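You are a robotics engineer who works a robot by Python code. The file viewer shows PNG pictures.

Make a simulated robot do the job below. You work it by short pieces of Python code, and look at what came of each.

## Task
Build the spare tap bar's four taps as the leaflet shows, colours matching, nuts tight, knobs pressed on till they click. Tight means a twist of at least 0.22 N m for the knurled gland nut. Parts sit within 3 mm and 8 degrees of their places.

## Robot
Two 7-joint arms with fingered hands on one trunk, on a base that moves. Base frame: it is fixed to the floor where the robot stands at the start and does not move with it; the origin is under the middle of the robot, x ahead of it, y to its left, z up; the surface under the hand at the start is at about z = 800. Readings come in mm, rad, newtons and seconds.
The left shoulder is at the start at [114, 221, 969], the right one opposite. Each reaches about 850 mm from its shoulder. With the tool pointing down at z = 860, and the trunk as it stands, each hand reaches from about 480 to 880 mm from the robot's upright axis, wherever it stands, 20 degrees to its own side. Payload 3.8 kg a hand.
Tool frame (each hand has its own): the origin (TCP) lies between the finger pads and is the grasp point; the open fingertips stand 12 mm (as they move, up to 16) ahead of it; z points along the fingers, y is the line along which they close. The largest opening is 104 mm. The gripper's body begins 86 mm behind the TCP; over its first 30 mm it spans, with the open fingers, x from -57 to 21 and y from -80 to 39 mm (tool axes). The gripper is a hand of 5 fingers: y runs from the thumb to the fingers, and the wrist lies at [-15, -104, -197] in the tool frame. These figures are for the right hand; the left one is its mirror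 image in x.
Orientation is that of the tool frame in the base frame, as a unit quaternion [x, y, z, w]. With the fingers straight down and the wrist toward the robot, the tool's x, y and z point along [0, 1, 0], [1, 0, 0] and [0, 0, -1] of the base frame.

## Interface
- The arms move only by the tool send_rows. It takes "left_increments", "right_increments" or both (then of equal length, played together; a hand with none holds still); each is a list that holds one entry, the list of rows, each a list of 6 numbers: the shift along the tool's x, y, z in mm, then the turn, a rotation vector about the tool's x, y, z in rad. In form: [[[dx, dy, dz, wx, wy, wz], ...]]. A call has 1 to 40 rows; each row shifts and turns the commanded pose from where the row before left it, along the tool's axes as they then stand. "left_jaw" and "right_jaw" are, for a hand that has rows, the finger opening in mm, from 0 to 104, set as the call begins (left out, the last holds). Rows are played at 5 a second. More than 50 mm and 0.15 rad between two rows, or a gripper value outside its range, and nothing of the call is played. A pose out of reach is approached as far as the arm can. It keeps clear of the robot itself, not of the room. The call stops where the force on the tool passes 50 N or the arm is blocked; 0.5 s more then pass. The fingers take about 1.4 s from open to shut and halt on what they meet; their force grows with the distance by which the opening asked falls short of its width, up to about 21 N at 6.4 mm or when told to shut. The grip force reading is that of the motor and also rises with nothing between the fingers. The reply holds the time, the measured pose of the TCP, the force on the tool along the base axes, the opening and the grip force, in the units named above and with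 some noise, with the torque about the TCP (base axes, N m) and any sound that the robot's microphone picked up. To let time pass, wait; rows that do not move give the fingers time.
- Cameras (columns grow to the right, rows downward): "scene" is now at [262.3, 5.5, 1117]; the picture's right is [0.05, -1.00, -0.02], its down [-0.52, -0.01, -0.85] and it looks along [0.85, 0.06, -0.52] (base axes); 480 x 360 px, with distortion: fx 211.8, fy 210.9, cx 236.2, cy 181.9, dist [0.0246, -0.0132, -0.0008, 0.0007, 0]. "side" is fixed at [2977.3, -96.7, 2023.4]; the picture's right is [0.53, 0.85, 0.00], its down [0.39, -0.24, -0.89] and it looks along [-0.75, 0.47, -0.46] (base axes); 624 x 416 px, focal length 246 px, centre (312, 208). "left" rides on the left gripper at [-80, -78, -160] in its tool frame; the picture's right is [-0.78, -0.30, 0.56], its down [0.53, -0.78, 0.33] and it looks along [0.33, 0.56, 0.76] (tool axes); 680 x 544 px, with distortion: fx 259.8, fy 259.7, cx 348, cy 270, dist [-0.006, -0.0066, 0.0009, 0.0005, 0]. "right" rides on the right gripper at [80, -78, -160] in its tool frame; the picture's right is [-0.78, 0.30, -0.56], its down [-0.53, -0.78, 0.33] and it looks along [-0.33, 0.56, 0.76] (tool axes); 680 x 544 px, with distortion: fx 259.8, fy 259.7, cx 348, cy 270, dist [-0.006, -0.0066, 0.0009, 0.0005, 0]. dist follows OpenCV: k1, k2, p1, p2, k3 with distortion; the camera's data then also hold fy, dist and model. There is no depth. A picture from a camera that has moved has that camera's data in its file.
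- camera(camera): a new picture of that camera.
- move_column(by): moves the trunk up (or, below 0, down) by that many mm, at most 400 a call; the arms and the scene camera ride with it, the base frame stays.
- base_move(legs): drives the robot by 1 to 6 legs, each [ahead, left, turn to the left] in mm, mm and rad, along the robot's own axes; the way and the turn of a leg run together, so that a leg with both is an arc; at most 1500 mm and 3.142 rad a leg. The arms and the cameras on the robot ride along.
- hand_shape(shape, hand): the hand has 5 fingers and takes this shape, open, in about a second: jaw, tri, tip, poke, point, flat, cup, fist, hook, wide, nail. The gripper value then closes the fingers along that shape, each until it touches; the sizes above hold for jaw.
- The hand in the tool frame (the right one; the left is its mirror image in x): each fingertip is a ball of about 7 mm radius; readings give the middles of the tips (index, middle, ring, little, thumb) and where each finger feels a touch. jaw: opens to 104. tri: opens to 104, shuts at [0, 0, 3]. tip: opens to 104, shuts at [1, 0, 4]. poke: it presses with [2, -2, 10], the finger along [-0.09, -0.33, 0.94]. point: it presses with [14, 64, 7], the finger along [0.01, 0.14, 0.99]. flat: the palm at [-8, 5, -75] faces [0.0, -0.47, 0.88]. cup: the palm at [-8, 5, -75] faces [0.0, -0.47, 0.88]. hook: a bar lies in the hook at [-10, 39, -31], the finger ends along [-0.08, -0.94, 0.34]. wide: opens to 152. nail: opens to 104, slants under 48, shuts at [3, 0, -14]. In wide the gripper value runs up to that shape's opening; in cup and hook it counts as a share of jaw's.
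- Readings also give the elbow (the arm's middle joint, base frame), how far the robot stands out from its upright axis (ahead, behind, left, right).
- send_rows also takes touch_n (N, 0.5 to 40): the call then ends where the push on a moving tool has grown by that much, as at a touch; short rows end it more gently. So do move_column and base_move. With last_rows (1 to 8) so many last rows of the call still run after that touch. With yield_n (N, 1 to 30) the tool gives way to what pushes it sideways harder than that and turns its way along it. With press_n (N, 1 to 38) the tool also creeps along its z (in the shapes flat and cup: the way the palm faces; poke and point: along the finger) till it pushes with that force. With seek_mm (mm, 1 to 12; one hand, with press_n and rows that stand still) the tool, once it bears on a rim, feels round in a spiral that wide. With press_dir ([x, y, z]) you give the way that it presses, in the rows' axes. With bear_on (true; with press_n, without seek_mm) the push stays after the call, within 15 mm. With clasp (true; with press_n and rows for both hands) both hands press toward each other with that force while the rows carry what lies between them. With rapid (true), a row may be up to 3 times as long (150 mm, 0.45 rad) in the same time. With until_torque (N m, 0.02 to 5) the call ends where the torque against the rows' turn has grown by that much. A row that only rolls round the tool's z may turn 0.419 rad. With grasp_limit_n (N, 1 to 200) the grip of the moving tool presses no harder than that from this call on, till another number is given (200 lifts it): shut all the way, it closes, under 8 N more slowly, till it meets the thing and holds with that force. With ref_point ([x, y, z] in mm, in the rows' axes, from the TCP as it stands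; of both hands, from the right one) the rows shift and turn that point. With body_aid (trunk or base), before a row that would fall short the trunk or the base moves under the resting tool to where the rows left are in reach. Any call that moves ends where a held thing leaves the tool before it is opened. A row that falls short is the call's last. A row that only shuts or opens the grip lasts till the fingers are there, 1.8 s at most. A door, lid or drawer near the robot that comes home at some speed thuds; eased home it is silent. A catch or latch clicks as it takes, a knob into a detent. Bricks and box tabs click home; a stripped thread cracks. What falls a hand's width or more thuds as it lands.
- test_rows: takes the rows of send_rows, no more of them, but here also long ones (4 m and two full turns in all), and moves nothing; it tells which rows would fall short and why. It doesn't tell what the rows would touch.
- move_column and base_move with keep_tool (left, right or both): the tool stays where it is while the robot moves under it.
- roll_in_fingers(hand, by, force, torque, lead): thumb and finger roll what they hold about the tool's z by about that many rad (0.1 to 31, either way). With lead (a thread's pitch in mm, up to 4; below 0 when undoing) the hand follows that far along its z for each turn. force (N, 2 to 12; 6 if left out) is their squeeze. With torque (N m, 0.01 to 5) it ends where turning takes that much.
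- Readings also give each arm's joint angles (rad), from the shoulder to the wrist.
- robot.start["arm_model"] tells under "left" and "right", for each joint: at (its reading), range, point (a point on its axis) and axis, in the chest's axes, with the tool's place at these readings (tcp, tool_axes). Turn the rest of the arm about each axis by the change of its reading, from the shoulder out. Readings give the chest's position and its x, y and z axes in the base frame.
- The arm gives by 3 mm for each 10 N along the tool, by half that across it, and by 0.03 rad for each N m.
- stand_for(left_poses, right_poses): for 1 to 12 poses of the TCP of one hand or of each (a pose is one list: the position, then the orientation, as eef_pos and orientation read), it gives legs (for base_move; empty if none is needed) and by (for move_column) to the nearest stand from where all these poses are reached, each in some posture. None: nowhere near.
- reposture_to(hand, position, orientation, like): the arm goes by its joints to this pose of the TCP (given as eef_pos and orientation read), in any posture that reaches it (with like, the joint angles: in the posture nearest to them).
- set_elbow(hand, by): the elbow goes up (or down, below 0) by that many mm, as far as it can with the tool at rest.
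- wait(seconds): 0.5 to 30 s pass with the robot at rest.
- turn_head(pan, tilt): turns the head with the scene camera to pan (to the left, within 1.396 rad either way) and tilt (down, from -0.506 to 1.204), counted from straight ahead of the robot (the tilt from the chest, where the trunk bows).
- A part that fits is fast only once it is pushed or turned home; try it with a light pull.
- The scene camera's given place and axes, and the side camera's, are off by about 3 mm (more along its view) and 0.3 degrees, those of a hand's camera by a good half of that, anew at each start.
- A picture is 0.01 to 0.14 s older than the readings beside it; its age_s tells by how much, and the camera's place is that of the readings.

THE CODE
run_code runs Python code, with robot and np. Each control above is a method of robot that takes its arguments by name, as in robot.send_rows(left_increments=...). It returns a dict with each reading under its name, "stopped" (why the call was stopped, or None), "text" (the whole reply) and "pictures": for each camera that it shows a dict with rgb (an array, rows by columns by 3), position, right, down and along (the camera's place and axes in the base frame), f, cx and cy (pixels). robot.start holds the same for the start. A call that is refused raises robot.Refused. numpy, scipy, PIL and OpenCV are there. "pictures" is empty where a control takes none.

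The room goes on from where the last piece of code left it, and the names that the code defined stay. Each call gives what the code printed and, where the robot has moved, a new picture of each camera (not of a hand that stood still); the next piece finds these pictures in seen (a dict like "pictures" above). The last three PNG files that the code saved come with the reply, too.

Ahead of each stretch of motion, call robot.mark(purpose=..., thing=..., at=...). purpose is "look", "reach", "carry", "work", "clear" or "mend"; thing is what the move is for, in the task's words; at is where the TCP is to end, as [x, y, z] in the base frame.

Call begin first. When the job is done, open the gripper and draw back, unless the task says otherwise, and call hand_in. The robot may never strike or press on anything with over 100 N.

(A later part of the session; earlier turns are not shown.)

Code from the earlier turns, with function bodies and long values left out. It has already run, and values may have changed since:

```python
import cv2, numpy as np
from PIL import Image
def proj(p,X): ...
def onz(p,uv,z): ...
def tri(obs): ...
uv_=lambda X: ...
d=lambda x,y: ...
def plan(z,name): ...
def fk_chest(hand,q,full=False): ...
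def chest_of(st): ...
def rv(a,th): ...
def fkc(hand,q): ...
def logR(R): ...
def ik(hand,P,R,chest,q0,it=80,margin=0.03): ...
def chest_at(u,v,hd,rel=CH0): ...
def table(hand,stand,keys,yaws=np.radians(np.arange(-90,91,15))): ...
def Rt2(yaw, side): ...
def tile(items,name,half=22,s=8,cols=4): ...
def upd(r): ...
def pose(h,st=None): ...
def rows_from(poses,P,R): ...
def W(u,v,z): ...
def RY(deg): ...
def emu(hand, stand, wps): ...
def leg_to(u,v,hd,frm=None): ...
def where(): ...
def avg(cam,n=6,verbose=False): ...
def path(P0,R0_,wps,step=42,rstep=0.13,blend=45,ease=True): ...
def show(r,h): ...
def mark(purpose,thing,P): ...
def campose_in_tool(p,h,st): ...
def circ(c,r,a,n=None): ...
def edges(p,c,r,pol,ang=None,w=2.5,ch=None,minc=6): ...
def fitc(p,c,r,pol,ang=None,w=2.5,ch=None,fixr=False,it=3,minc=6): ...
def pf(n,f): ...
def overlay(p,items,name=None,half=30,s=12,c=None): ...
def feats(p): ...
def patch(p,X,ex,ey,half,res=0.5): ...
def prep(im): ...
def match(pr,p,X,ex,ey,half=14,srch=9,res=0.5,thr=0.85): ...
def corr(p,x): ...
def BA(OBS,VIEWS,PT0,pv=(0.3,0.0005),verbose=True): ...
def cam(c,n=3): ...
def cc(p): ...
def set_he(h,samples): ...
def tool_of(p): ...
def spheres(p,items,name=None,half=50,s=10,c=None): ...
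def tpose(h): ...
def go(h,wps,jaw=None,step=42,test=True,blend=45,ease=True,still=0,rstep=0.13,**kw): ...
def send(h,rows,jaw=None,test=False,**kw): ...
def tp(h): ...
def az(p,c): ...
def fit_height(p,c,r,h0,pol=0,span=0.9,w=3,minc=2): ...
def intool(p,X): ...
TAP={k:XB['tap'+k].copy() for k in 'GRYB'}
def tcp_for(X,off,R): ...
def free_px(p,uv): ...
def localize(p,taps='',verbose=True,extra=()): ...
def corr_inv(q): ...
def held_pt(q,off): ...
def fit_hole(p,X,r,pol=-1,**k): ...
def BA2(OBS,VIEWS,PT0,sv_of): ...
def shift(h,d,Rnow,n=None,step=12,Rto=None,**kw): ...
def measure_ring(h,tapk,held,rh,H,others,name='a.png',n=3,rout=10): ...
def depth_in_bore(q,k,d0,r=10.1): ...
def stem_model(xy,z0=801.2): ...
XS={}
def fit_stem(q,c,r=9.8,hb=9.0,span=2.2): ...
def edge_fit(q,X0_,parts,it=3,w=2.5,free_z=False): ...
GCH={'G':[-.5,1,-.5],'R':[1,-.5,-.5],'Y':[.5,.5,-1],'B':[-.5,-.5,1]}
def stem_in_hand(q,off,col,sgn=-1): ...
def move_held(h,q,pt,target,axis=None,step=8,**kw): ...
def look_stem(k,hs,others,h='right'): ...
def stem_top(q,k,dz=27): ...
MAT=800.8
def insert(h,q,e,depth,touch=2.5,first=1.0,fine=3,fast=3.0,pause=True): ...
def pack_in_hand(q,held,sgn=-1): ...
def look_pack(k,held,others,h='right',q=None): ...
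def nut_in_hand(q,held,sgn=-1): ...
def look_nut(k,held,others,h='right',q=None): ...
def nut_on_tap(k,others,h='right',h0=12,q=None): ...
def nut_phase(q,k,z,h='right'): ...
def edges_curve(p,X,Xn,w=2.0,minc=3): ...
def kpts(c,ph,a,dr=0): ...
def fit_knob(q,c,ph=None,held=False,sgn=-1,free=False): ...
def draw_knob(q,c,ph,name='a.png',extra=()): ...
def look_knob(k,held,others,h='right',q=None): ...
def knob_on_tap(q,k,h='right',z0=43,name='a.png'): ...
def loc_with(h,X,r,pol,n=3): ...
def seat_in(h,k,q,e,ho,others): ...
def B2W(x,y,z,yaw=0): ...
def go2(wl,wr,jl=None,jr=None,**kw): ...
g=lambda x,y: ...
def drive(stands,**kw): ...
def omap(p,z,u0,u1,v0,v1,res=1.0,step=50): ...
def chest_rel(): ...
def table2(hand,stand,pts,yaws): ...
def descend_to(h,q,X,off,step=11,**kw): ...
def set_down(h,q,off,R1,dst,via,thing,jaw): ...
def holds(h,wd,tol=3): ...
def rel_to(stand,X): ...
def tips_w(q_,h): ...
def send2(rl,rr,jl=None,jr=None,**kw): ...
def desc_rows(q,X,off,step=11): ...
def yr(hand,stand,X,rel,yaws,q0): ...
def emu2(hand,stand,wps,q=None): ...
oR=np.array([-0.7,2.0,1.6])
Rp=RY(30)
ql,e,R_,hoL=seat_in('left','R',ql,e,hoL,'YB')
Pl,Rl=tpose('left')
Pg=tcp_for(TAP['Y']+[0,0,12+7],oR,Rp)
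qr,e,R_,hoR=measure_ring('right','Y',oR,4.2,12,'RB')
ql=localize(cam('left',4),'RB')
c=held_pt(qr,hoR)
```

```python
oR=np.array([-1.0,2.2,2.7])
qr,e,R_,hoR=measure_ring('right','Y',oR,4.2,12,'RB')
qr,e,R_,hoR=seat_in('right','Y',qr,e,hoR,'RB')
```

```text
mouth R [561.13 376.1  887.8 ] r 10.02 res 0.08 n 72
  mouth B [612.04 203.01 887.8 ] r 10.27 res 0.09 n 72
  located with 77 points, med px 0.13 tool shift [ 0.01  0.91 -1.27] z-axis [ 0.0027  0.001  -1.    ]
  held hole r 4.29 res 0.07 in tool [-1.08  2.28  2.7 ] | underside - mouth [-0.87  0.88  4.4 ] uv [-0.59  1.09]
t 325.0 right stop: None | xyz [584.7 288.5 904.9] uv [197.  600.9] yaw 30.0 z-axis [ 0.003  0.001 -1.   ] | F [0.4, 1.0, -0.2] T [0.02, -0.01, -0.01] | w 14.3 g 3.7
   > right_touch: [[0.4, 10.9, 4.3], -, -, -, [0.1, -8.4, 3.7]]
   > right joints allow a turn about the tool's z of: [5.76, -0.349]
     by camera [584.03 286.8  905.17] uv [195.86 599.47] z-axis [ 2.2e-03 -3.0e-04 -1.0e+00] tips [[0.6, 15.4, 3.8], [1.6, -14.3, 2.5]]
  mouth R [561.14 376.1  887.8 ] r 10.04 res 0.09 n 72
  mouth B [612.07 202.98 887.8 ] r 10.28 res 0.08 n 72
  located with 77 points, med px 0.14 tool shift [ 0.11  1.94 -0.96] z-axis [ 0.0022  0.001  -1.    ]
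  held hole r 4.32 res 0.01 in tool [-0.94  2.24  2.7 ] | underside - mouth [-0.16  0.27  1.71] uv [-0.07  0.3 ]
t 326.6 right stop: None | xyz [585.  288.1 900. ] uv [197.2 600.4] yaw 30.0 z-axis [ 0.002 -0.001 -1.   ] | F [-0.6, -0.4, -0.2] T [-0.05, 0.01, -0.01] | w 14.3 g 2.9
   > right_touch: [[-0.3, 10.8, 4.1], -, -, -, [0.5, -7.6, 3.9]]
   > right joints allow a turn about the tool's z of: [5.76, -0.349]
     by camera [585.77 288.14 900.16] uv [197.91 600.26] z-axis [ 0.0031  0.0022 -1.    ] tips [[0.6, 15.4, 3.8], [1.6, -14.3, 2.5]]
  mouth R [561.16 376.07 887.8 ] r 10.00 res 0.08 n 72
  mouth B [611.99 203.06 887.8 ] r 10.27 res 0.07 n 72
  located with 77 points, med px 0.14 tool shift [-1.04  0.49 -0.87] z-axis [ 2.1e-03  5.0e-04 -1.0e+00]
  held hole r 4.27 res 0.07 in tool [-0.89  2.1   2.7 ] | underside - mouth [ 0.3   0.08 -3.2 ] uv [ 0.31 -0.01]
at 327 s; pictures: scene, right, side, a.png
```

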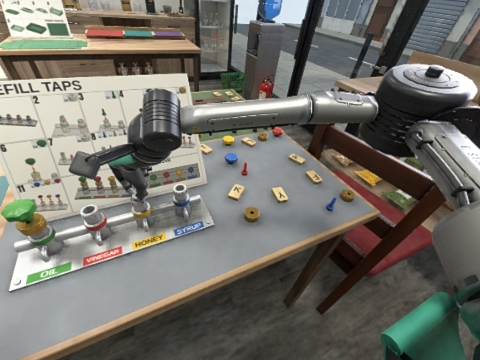

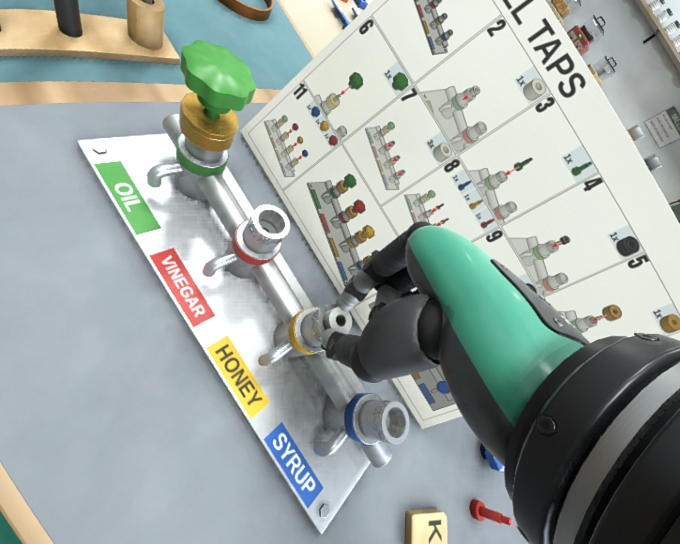

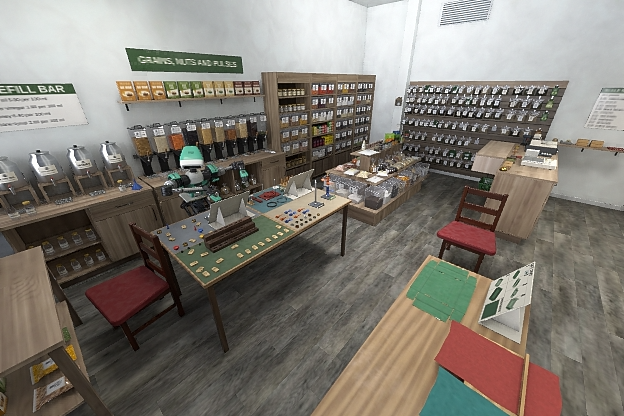

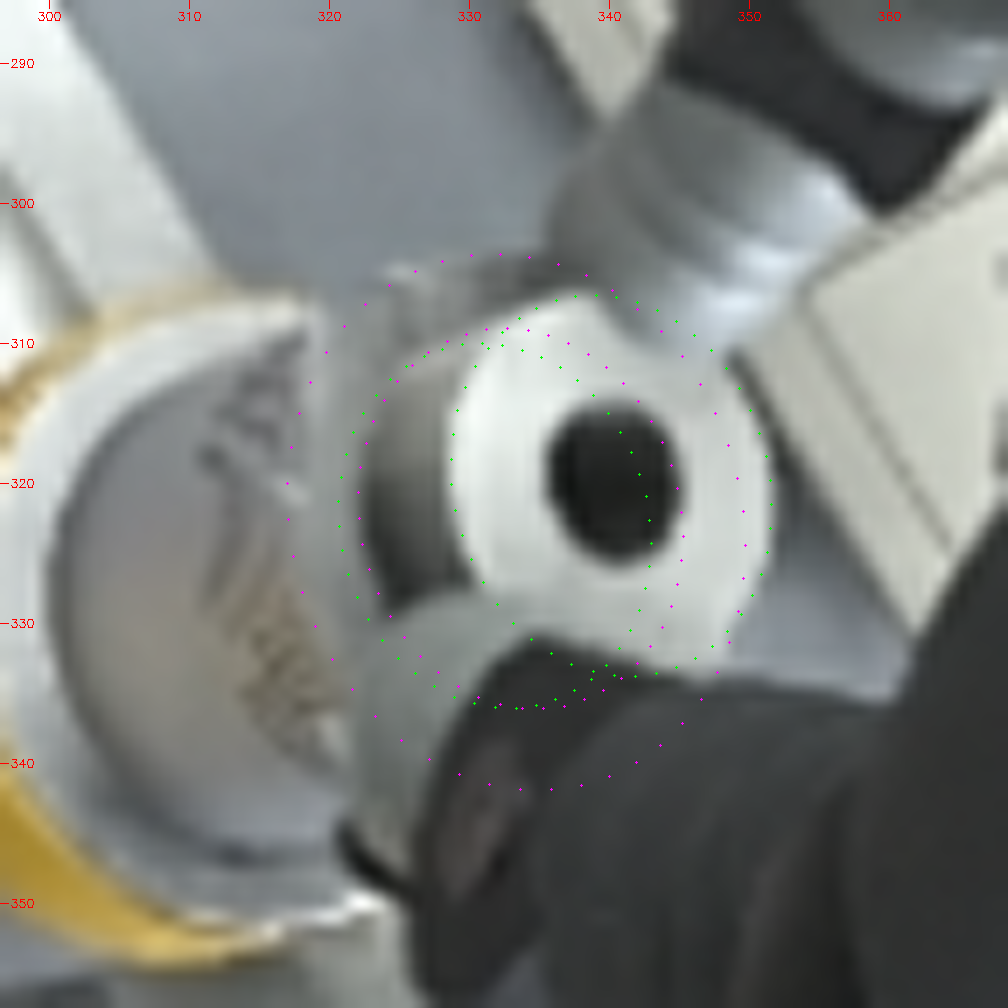

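```python
mark('clear','white seat',tpose('right')[0])
r=send('right',[[0]*6],jaw=30)
qr=localize(cam('right',4),'RB',verbose=False)
print('Y seat top below the mouth %.1f'%depth_in_bore(qr,'Y',18.9))
overlay(qr,[(TAP['Y'],10.3),(TAP['Y']-[0,0,18.5],10.1,(0,255,0))],'a.png',half=36,s=12)
ps=localize(cam('scene',4),'',verbose=False)
XB=W(60,137,MAT);XR=np.r_[XS['stemR'][:2],MAT]
ims=[overlay(ps,[(X,9.8),(X+[0,0,8.8],9.8),(X+[0,0,45.7],3.4)],half=20,s=14,c=proj(ps,X+[0,0,20])) for X in (XB,XR)]
Image.fromarray(np.hstack(ims)).save('b.png');print(GCH,XS)
```

```text
t 328.1 right stop: None | xyz [585.2 288.1 900.1] uv [197.4 600.4] yaw 30.0 z-axis [ 0.004  0.    -1.   ] | F [-0.2, 0.1, 0.5] T [-0.04, 0.01, -0.03] | w 29.2 g 0.1
   > left_mean force: [-0.04, 0.01, -0.1]
   > right_mean force: [-0.09, 0.01, 0.09]
   > right joints allow a turn about the tool's z of: [5.76, -0.349]
     by camera [585.92 288.07 900.3 ] uv [198.03 600.15] z-axis [ 0.0034  0.0025 -1.    ] tips [[-0.2, 22.0, 3.5], [0.2, -23.5, 2.3]]
Y seat top below the mouth 18.4
{'G': [-0.5, 1, -0.5], 'R': [1, -0.5, -0.5], 'Y': [0.5, 0.5, -1], 'B': [-0.5, -0.5, 1]} {'stemG': array([919.2774132 ,  32.21352327, 847.76704423]), 'stemR': array([754.45115521,  14.75728526, 848.56049186]), 'stemY': array([995.52062248, 150.93212574, 846.70410702]), 'Y': array([995.23323168, 151.27546001, 800.8       ])}
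at 328 s; pictures: scene, right, side, a.png, b.png
```

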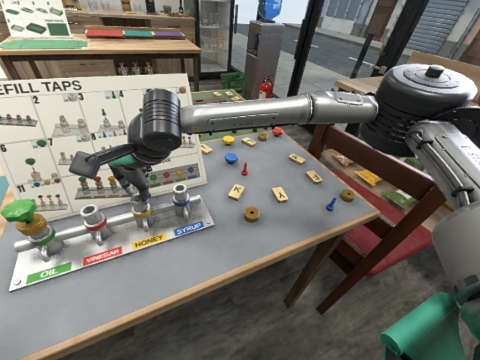

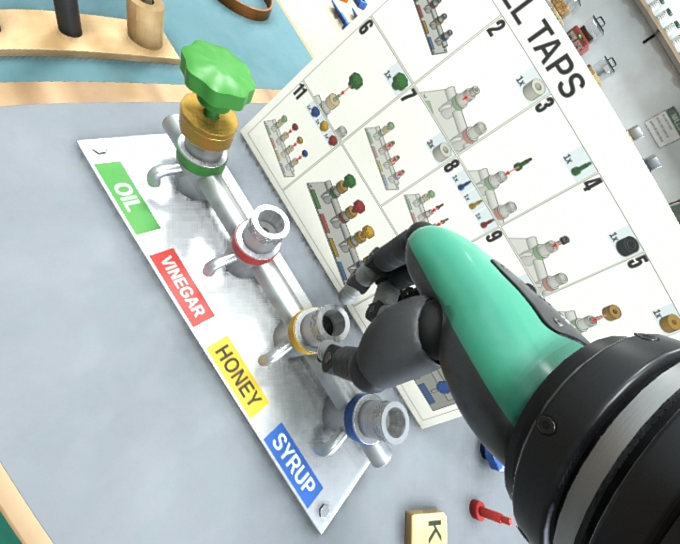

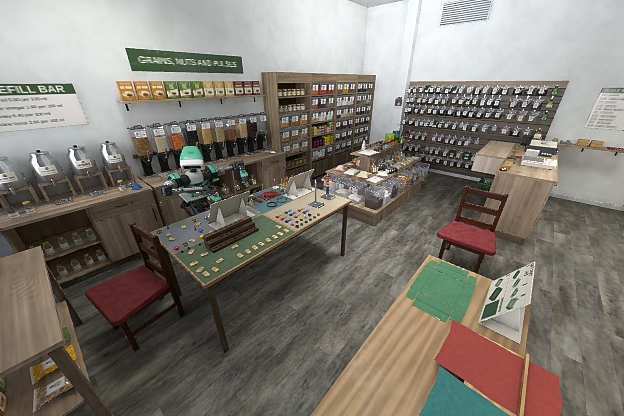

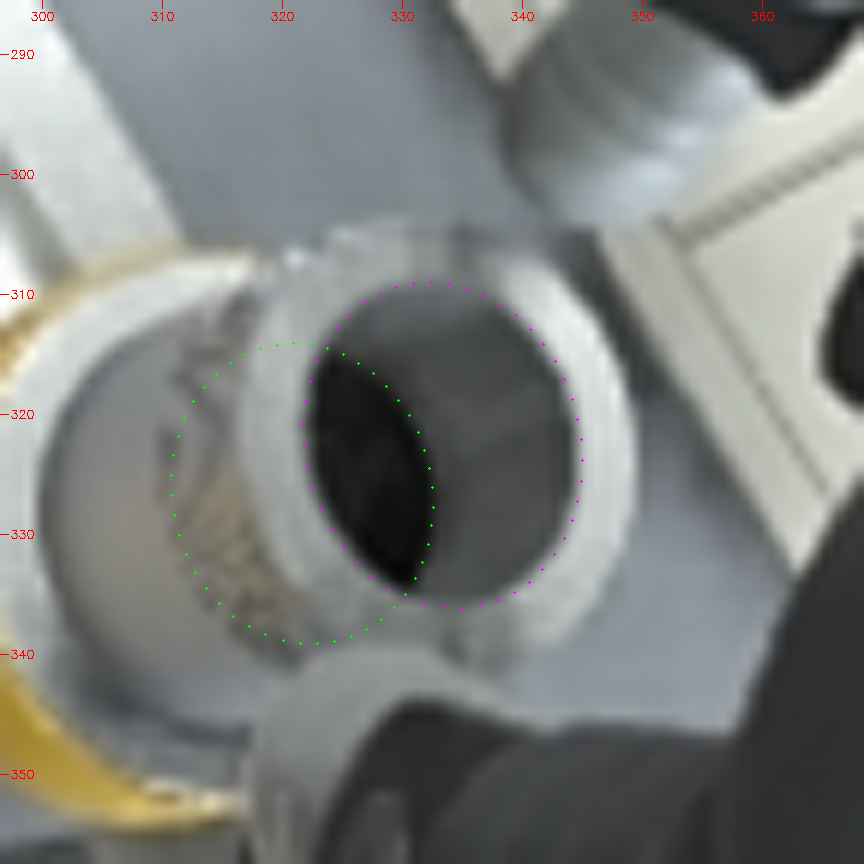

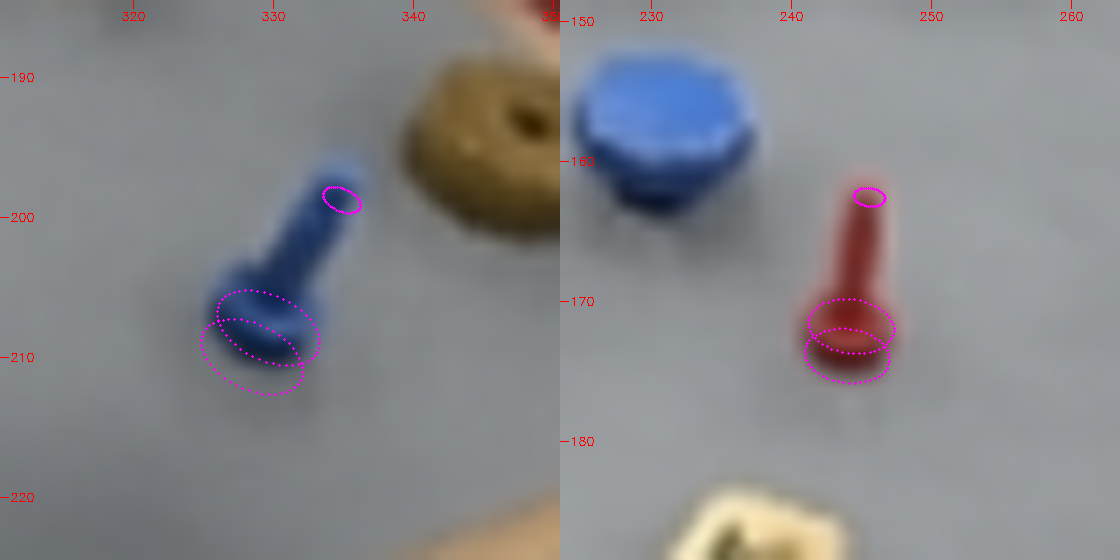

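```python
c=proj(qr,TAP['Y']).astype(int);sub=qr['rgb'][c[1]-18:c[1]+18,c[0]-18:c[0]+18].astype(float)
Image.fromarray(cv2.resize(np.clip(sub*4,0,255).astype(np.uint8),None,fx=14,fy=14,interpolation=cv2.INTER_CUBIC)).save('b.png')
XB=onz(ps,np.array([[334.7,196.9]]),MAT+45.7)[0];print(uv_(XB));XB[2]=MAT
P,R=tpose('right');RB_=RY(-60)
mark('reach','blue stem',XB+[0,0,34])
r=go('right',[(P+[0,0,55],R),(W(150,430,950),RY(0)),(XB+[0,0,105],RB_),(XB+[0,0,70],RB_)],jaw=26)
q=localize(cam('right',3),'')
f=fit_stem(q,XB);pf('foot',f);XB[:2]=f['c'][:2]
c,res,n,tt=stem_in_hand(q,intool(q,XB),'B');print(uv_(c),res,n,tt-c)
overlay(q,[(c,9.8),(c+[0,0,8.8],9.8),(c+[0,0,45.7],3.4)],'a.png',half=40,s=12,c=proj(q,c+[0,0,20]))
```

```text
[ 65.50470467 132.23036503]
t 331.8 right stop: None | xyz [ 591.6 -198.6  869.7] uv [ 65.6 131.8] yaw -59.9 z-axis [ 0.003 -0.001 -1.   ] | F [0.6, 0.1, 0.0] T [0.0, 0.04, 0.0] | w 23.4 g 0.1
   > right joints allow a turn about the tool's z of: [5.061, -1.047]
     by camera [ 588.87 -197.13  870.28] uv [ 63.42 133.99] z-axis [-3.e-04  3.e-04 -1.e+00] tips [[1.7, 19.6, 4.2], [-0.4, -21.2, 2.7]]
  located with 3 points, med px 0.02 tool shift [ 2.05 -0.21  0.57] z-axis [ 0.0028 -0.0011 -1.    ]
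foot [ 590.67 -198.68  809.8 ] r 9.80 res 0.09 n 60
[ 64.63526351 131.8545383 ] 0.09358218032445897 70 [-1.44086915e-02  2.78257916e-01  4.57000000e+01]
at 332 s; pictures: scene, right, side, b.png, a.png
```

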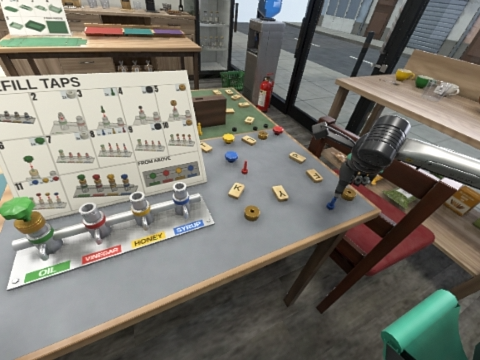

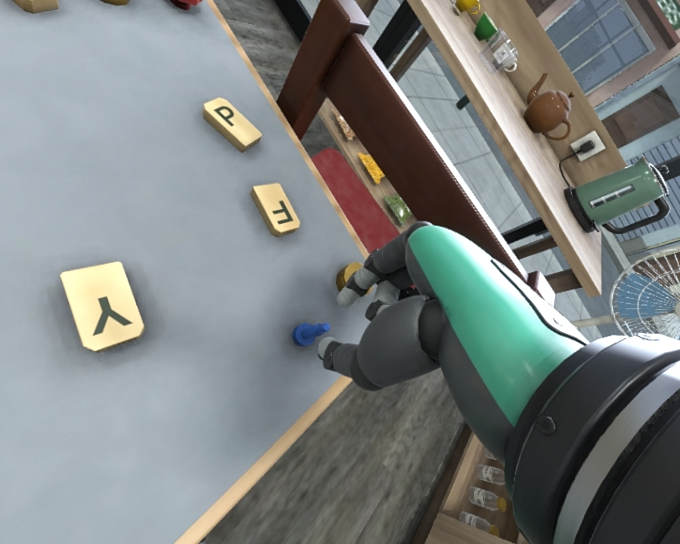

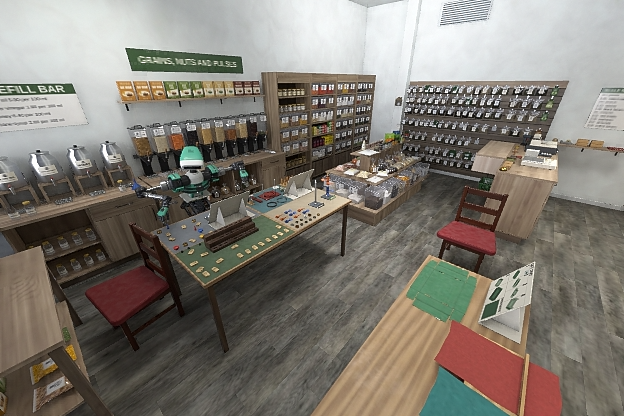

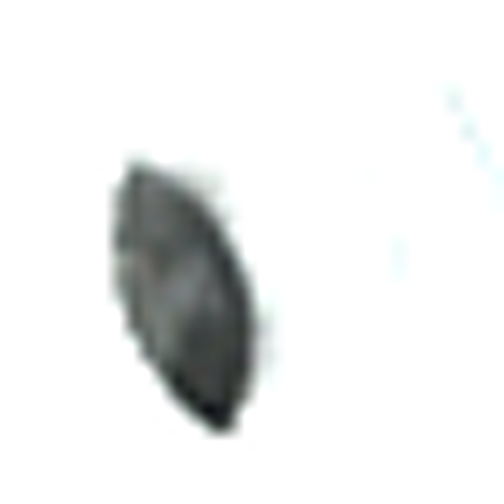

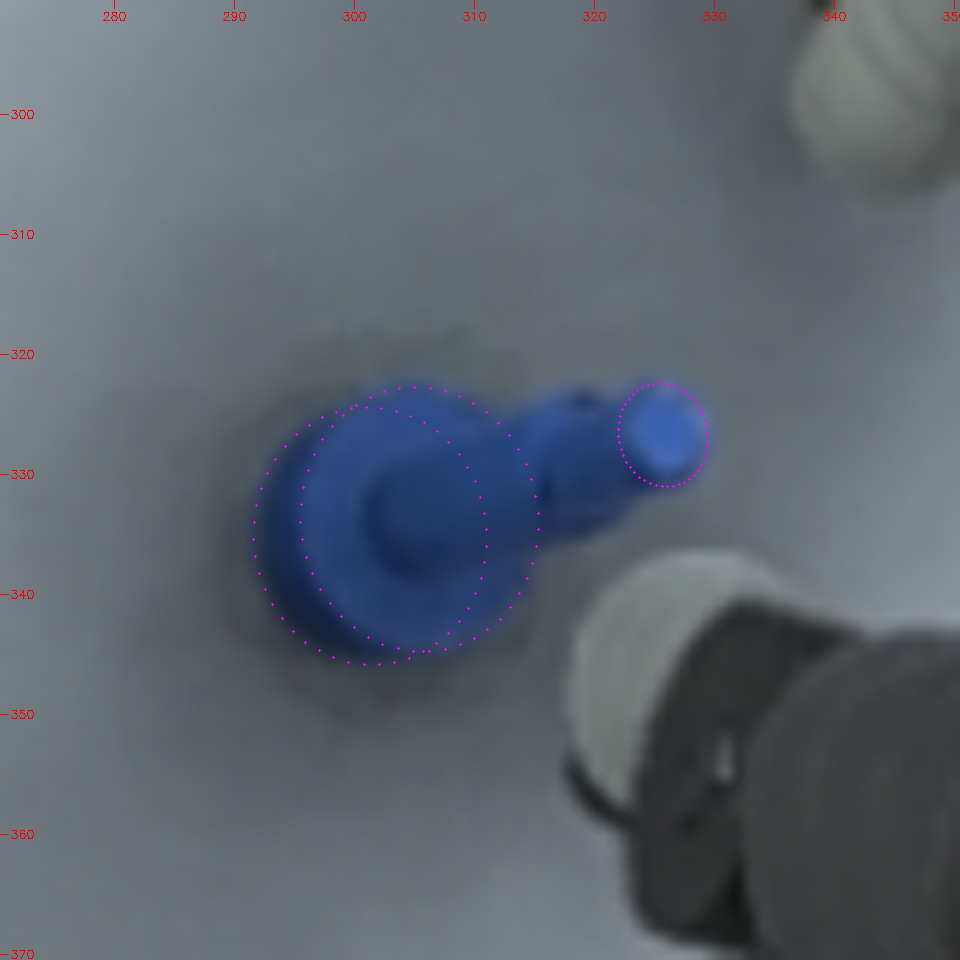

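```python
XB=c.copy()
r=descend_to('right',q,XB,[0.4,0.3,33.5])
q=localize(cam('right',3),'',verbose=False)
c,res,n,tt=stem_in_hand(q,intool(q,XB),'B');hs=intool(q,c);print(np.round(hs,2),res,n,tt-c)
if abs(hs[0]-0.4)<1.0 and abs(hs[1])<2:
    r=send('right',[[0]*6],jaw=0,grasp_limit_n=7)
    q=localize(cam('right',3),'',verbose=False)
    c,res,n,tt=stem_in_hand(q,hs,'B');hs=intool(q,c);print(np.round(hs,2),res,n,tt-c)
overlay(q,[(c,9.8),(c+[0,0,8.8],9.8),(c+[0,0,45.7],3.4)],'a.png',half=40,s=12,c=proj(q,c+[0,0,20]))
```

```text
t 333.0 right stop: None | xyz [ 591.2 -199.8  835.1] uv [ 64.9 130.8] yaw -59.8 z-axis [ 0.003 -0.003 -1.   ] | F [-0.6, -0.7, 0.5] T [0.01, -0.05, 0.02] | w 23.4 g 0.0
   > right joints allow a turn about the tool's z of: [5.061, -1.047]
     by camera [ 589.29 -199.33  833.4 ] uv [ 63.2  131.76] z-axis [ 0.0016 -0.0016 -1.    ] tips [[1.7, 19.6, 4.2], [-0.4, -21.2, 2.7]]
[-0.11  0.88 33.15] 0.08356063495149257 69 [-0.13487953 -0.24624249 45.7       ]
t 334.5 right stop: None | xyz [ 591.2 -199.9  835.4] uv [ 64.9 130.7] yaw -59.8 z-axis [ 0.003 -0.003 -1.   ] | F [0.1, 0.2, 0.7] T [0.0, 0.03, 0.0] | w 5.8 g 7.2
   > left_mean force: [0.0, -0.15, 0.03]
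   > right_mean force: [-0.21, 0.21, 0.19]
   > right_touch: [[1.4, 6.1, 4.4], -, -, -, [1.3, -5.4, 3.4]]
   > right joints allow a turn about the tool's z of: [5.061, -1.047]
     by camera [ 589.27 -199.43  833.69] uv [ 63.15 131.68] z-axis [ 0.0023 -0.0016 -1.    ] tips [[2.6, 9.1, 4.2], [0.2, -10.7, 3.3]]
[ 0.07  0.27 33.15] 0.09179933911415095 70 [ 0.81361389 -1.02150598 45.7       ]
at 335 s; pictures: scene, right, side, a.png
```

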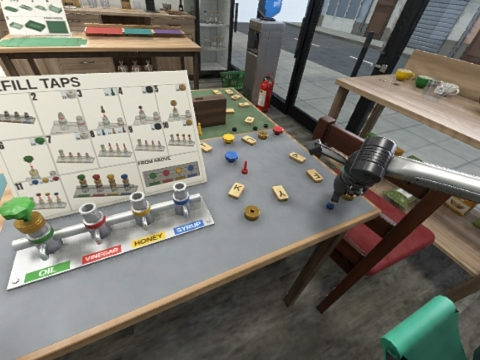

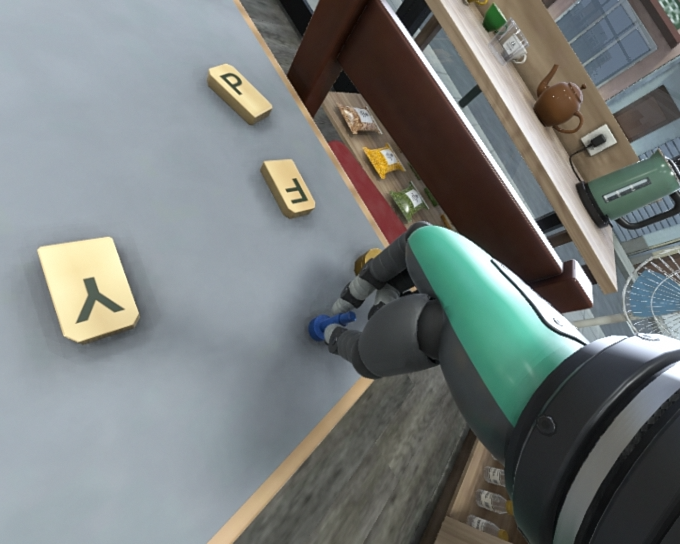

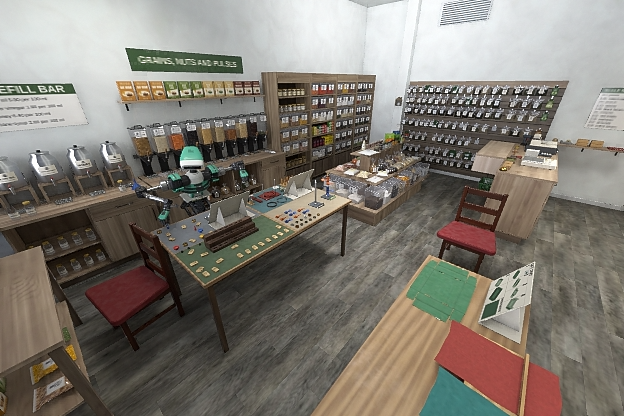

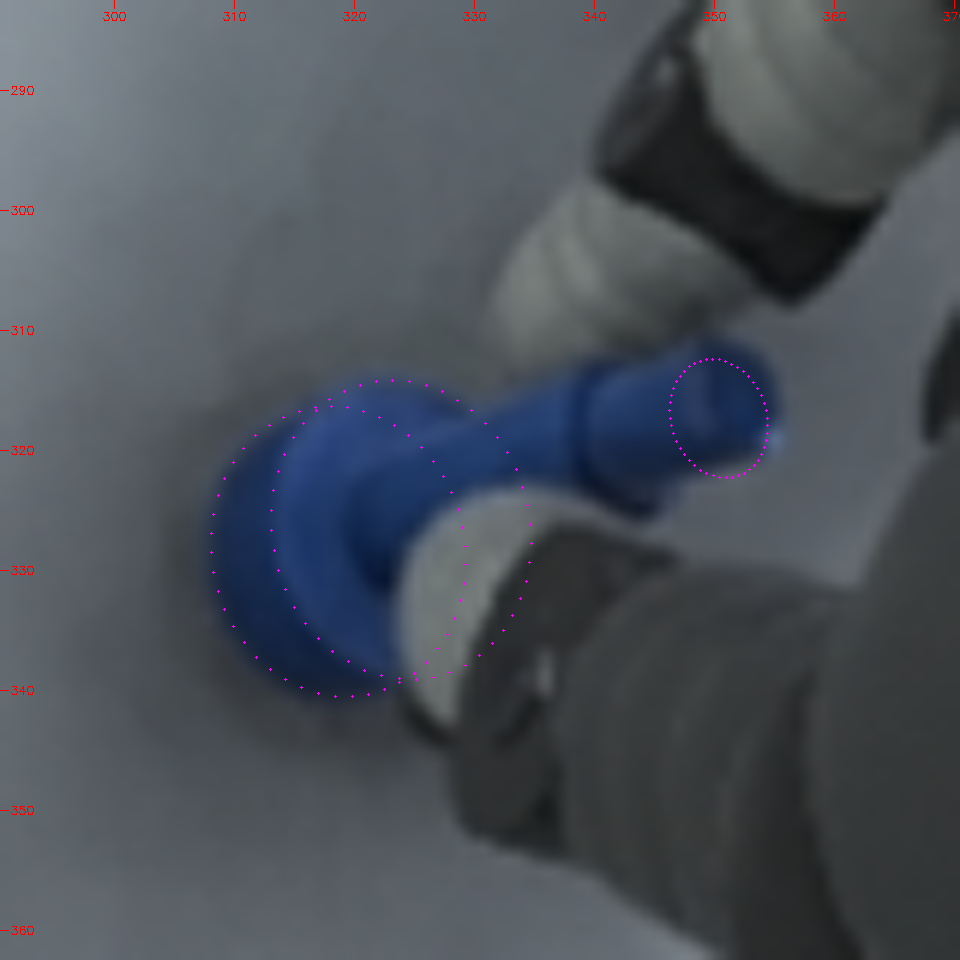

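```python
P,R=tool_of(q);RB2=RY(25)
Pg=tcp_for(TAP['B']+[0,0,12],hs,RB2);mark('carry','blue stem',Pg)
r=go('right',[(P+[0,0,70],R),(W(150,400,965),RY(0)),(Pg+[0,0,30],RB2),(Pg,RB2)])
q,c,tt=look_stem('B',hs,'RY')
ql=localize(cam('left',4),'R',verbose=False);ps=localize(cam('scene',4),'',verbose=False)
Image.fromarray(np.hstack([overlay(p_,[(c,9.8),(c+[0,0,8.8],9.8),(tt,3.4),(TAP['B'],10.3,(0,255,0))],half=24,s=14,c=proj(p_,c+[0,0,15])) for p_ in (ps,)])).save('b.png')
```

```text
t 338.0 right stop: None | xyz [613.9 202.9 933.5] uv [200.7 510.5] yaw 24.9 z-axis [-0.002  0.001 -1.   ] | F [0.0, -0.8, 0.5] T [-0.02, -0.01, 0.0] | w 4.8 g 7.6
   > right_touch: [[1.5, 4.4, 4.3], -, -, -, [1.5, -4.4, 2.3]]
   > right joints allow a turn about the tool's z of: [5.76, -0.349]
     by camera [613.87 199.93 934.15] uv [199.87 507.71] z-axis [-2.4e-03 -2.0e-04 -1.0e+00] tips [[2.6, 9.1, 4.2], [0.3, -10.2, 2.7]]
  in tool [ 0.78  0.38 33.15] res 0.16 62 | foot - mouth [ 1.68  0.24 13.33] lean [ 1.24  0.46 45.7 ]
at 338 s; pictures: scene, right, side, a.png, b.png
```

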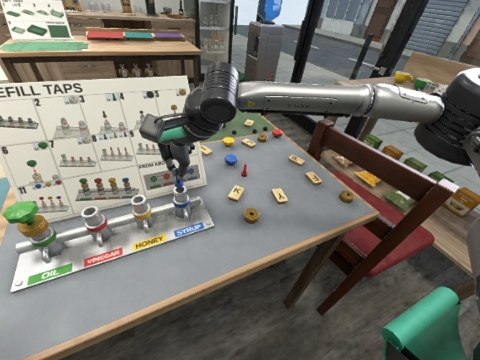

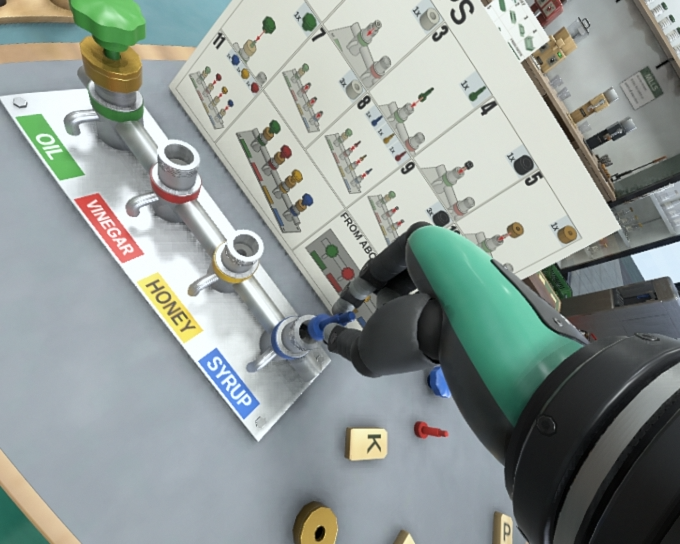

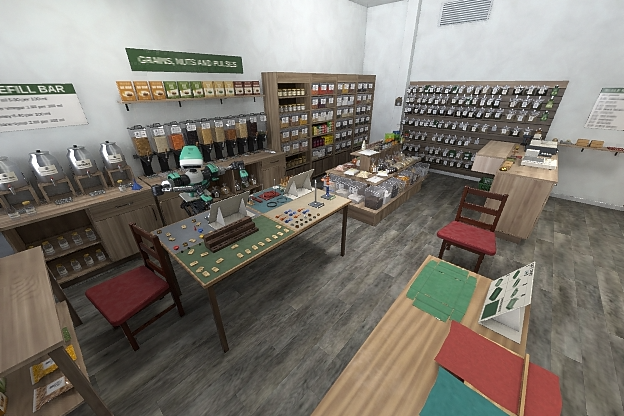

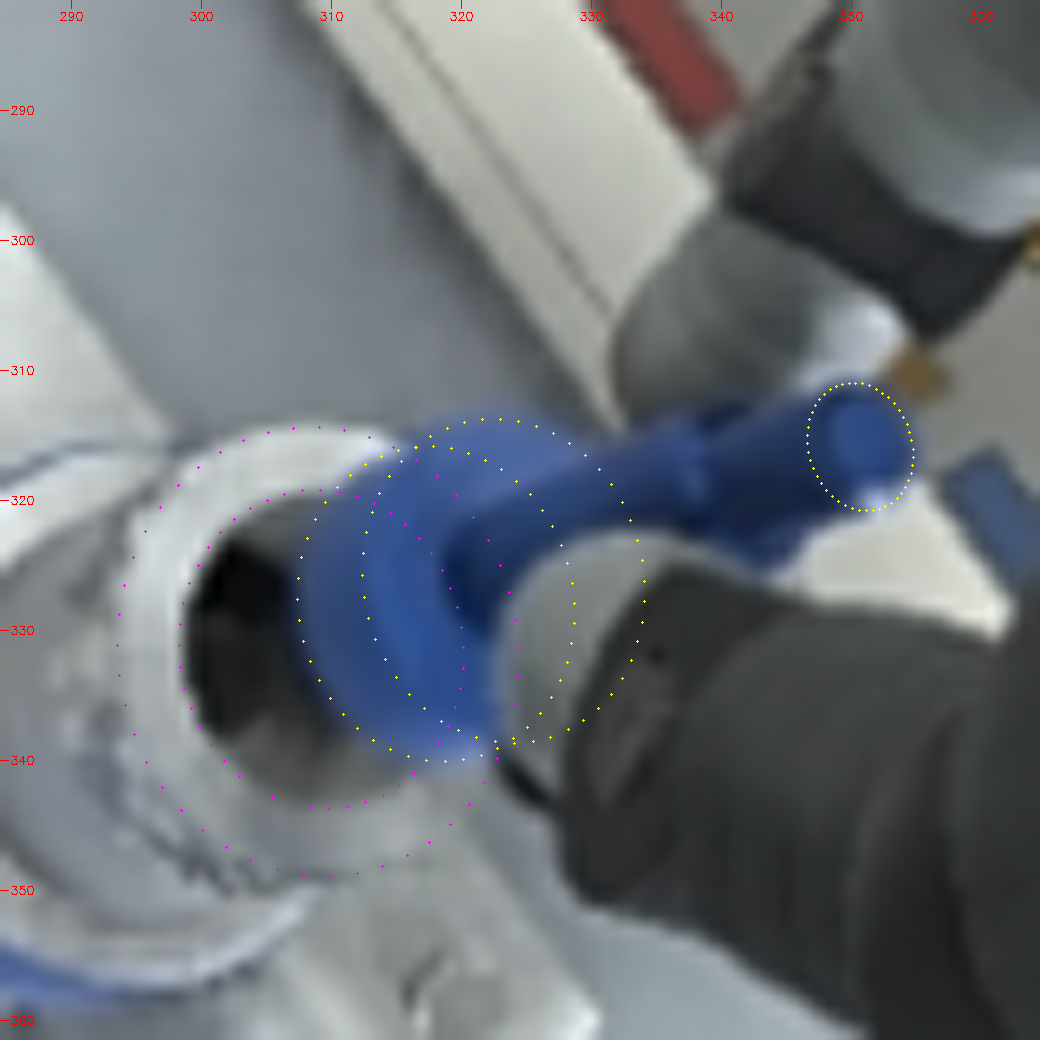

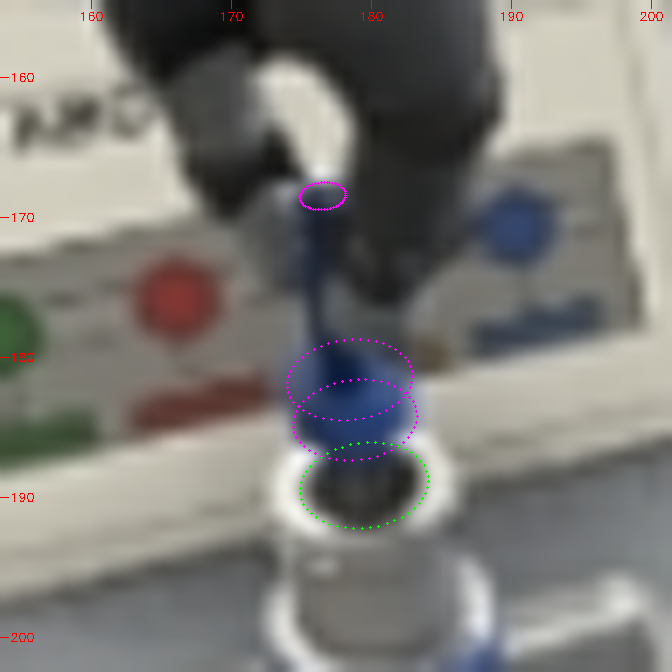

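```python
def stem_in(k,q,c,tt,others):
    hs=intool(q,c)
    move_held('right',q,c,TAP[k]+[0,0,2],tt-c)
    q,c,tt=look_stem(k,hs,others);e=c-TAP[k]
    if np.linalg.norm(e[:2])>1.5 or np.linalg.norm((tt-c)[:2])>1.5: print('not aligned');return q,c,tt,None
    r=insert('right',q,e,20.5,pause=np.linalg.norm(e[:2])>0.25)
    q=localize(cam('right',3),others,verbose=False);cb=held_pt(q,hs);print('  foot by the hand, below the mouth %.1f'%(TAP[k][2]-cb[2]))
    overlay(q,[(TAP[k],10.3),(TAP[k]+[0,0,27.5],3.4,(255,255,0))],'b.png',half=36,s=12,c=(335,322))
    return q,c,tt,r
q,c,tt,r=stem_in('B',q,c,tt,'RY')
```

```text
t 338.9 right stop: None | xyz [612.4 201.8 922.4] uv [199.  509.9] yaw 24.8 z-axis [ 0.024  0.015 -1.   ] | F [-0.4, -0.6, -0.1] T [0.03, 0.02, 0.01] | w 4.8 g 7.0
   > right_touch: [[1.2, 4.7, 4.5], -, -, -, [0.9, -5.2, 2.5]]
   > right joints allow a turn about the tool's z of: [5.76, -0.349]
     by camera [611.28 201.51 923.8 ] uv [197.84 509.95] z-axis [ 0.0249  0.0153 -0.9996] tips [[2.6, 9.1, 4.2], [0.3, -10.2, 2.7]]
  in tool [ 0.9   0.34 33.14] res 0.18 59 | foot - mouth [-0.13  0.14  1.92] lean [ 4.00e-02 -4.10e-01  4.57e+01]
t 341.8 right stop: stopped in row 11 (right hand): the force on the tool changed by as much as was asked; the commanded pose now lies on the row's line, as far along as the tool got | xyz [611.8 202.4 904.1] uv [198.6 510.7] yaw 24.7 z-axis [ 0.024  0.015 -1.   ] | F [0.7, 0.4, 0.8] T [0.01, -0.01, -0.03] | w 4.2 g 7.2
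   > right_touch: [[1.8, 5.3, 4.4], -, -, -, [0.8, -5.0, 3.6]]
   > right joints allow a turn about the tool's z of: [5.76, -0.349]
   > stopped in row 11 (right hand): the force on the tool changed by as much as was asked; the commanded pose now lies on the row's line, as far along as the tool got
     by camera [611.86 200.72 903.42] uv [198.16 509.03] z-axis [ 0.024   0.0135 -0.9996] tips [[2.6, 9.1, 4.2], [1.0, -10.5, 3.0]]
  foot by the hand, below the mouth 17.9
at 342 s; pictures: scene, right, side, a.png, b.png
```

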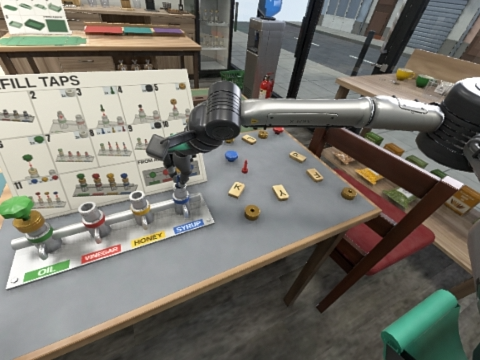

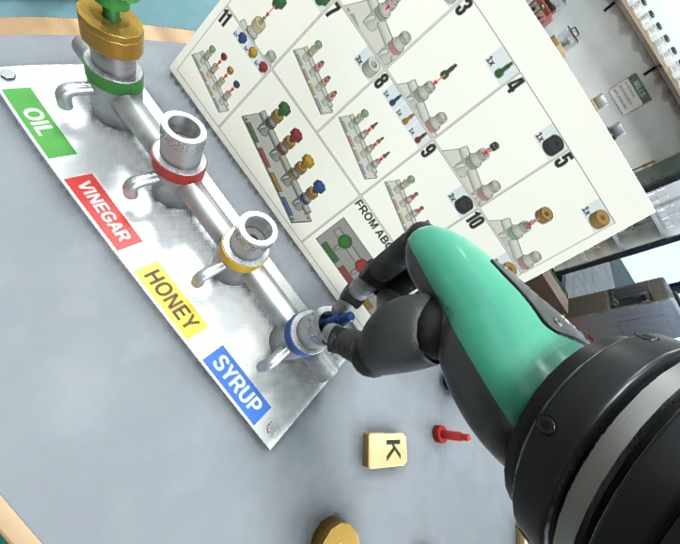

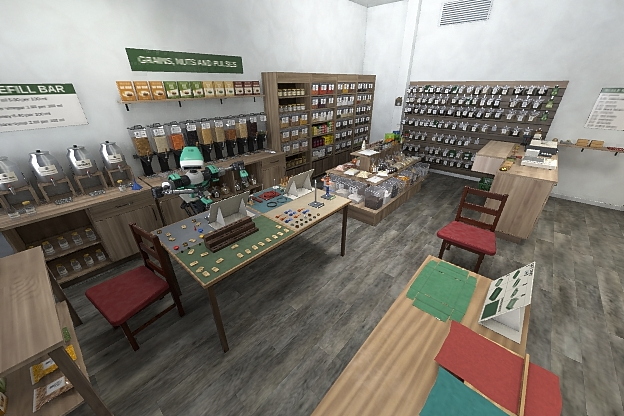

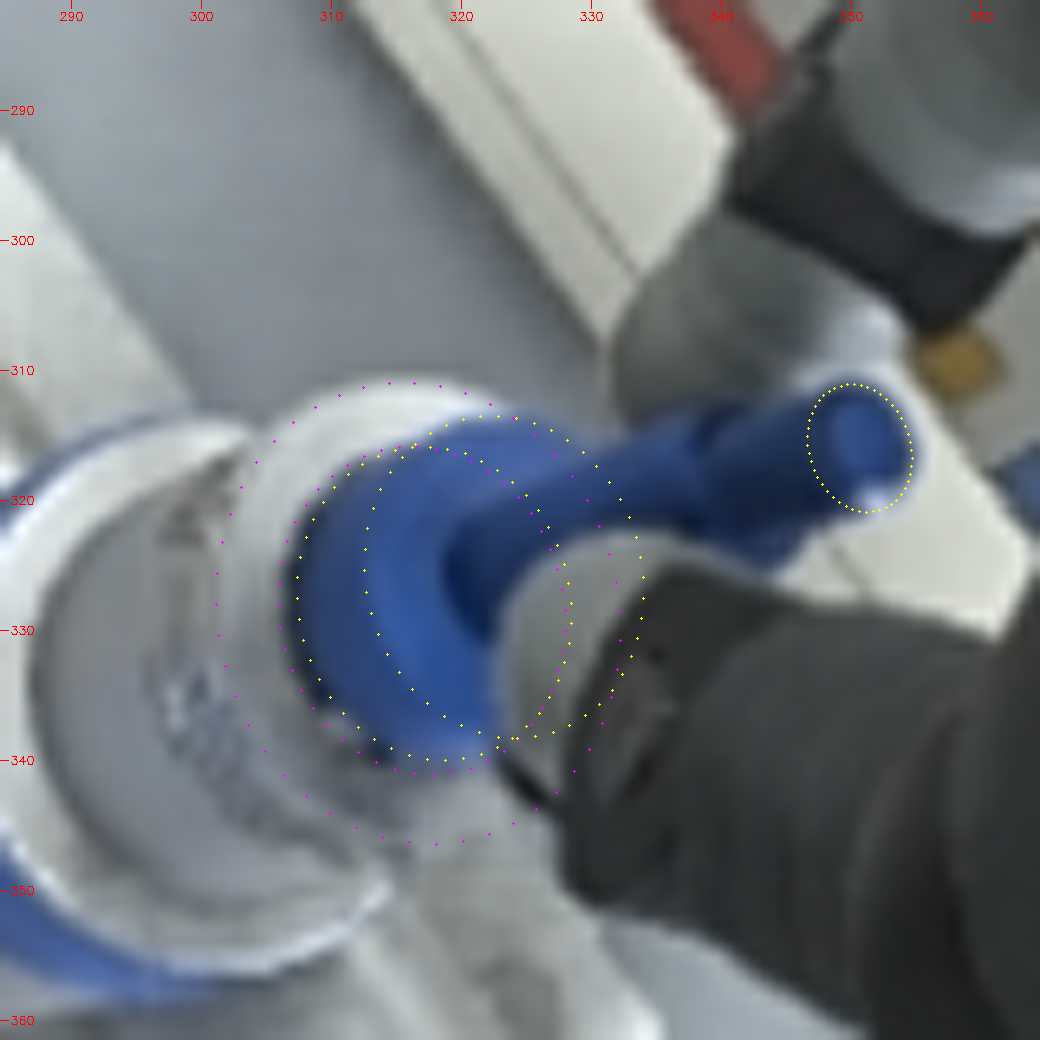

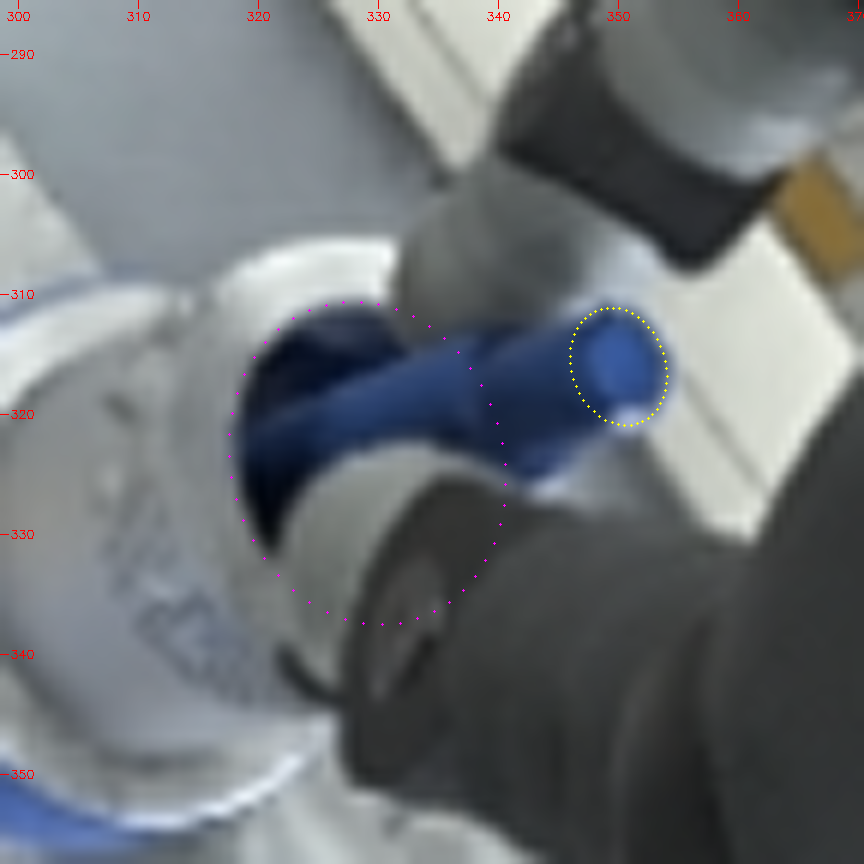

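```python
mark('clear','blue stem',tpose('right')[0])
r=send('right',[[0]*6],jaw=26)
q=localize(cam('right',3),'RY',verbose=False);print('tip off the axis',np.round(stem_top(q,'B',27.5)-TAP['B'],2))
f=fit_stem(q,XR);pf('red foot',f);XR[:2]=f['c'][:2];print(uv_(XR))
P,R=tool_of(q);RR_=RY(12)
mark('reach','red stem',XR+[0,0,34])
r=go('right',[(P+[0,0,45],R),(XR+[0,0,125],RR_),(XR+[0,0,68],RR_)])
q=localize(cam('right',3),'',verbose=False)
f=fit_stem(q,XR);XR[:2]=f['c'][:2]
c,res,n,tt=stem_in_hand(q,intool(q,XR),'R');print(uv_(c),res,n,tt-c)
overlay(q,[(c,9.8),(c+[0,0,8.8],9.8),(c+[0,0,45.7],3.4)],'a.png',half=40,s=12,c=proj(q,c+[0,0,20]))
```

```text
t 343.7 right stop: None | xyz [611.8 202.5 903.8] uv [198.6 510.8] yaw 24.8 z-axis [ 0.024  0.015 -1.   ] | F [-0.1, 0.2, 0.2] T [0.0, 0.01, -0.04] | w 26.0 g 0.0
   > left_mean force: [0.02, -0.08, -0.09]
   > right_mean force: [0.09, 0.06, 0.44]
   > right joints allow a turn about the tool's z of: [5.76, -0.349]
     by camera [611.8  200.7  903.08] uv [198.1  509.03] z-axis [ 0.0237  0.0133 -0.9996] tips [[0.7, 20.4, 3.5], [0.2, -21.4, 2.7]]
tip off the axis [ 0.13 -0.2  27.5 ]
red foot [755.87  14.48 809.8 ] r 9.80 res 0.15 n 58
[283.52051572 289.6340018 ]
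t 346.2 right stop: None | xyz [754.9  14.4 869.9] uv [282.6 289.8] yaw 11.7 z-axis [ 0.004 -0.    -1.   ] | F [-0.2, 0.5, -0.6] T [0.0, -0.01, 0.02] | w 26.0 g 0.1
   > right joints allow a turn about the tool's z of: [2.618, 0.0]
     by camera [755.3   13.79 868.93] uv [282.78 289.13] z-axis [ 0.0034 -0.0017 -1.    ] tips [[0.7, 20.4, 3.5], [0.2, -21.4, 2.7]]
[283.64182667 289.94937461] 0.13566007083411602 68 [-0.320453    0.14858637 45.7       ]
at 346 s; pictures: scene, right, side, a.png
```

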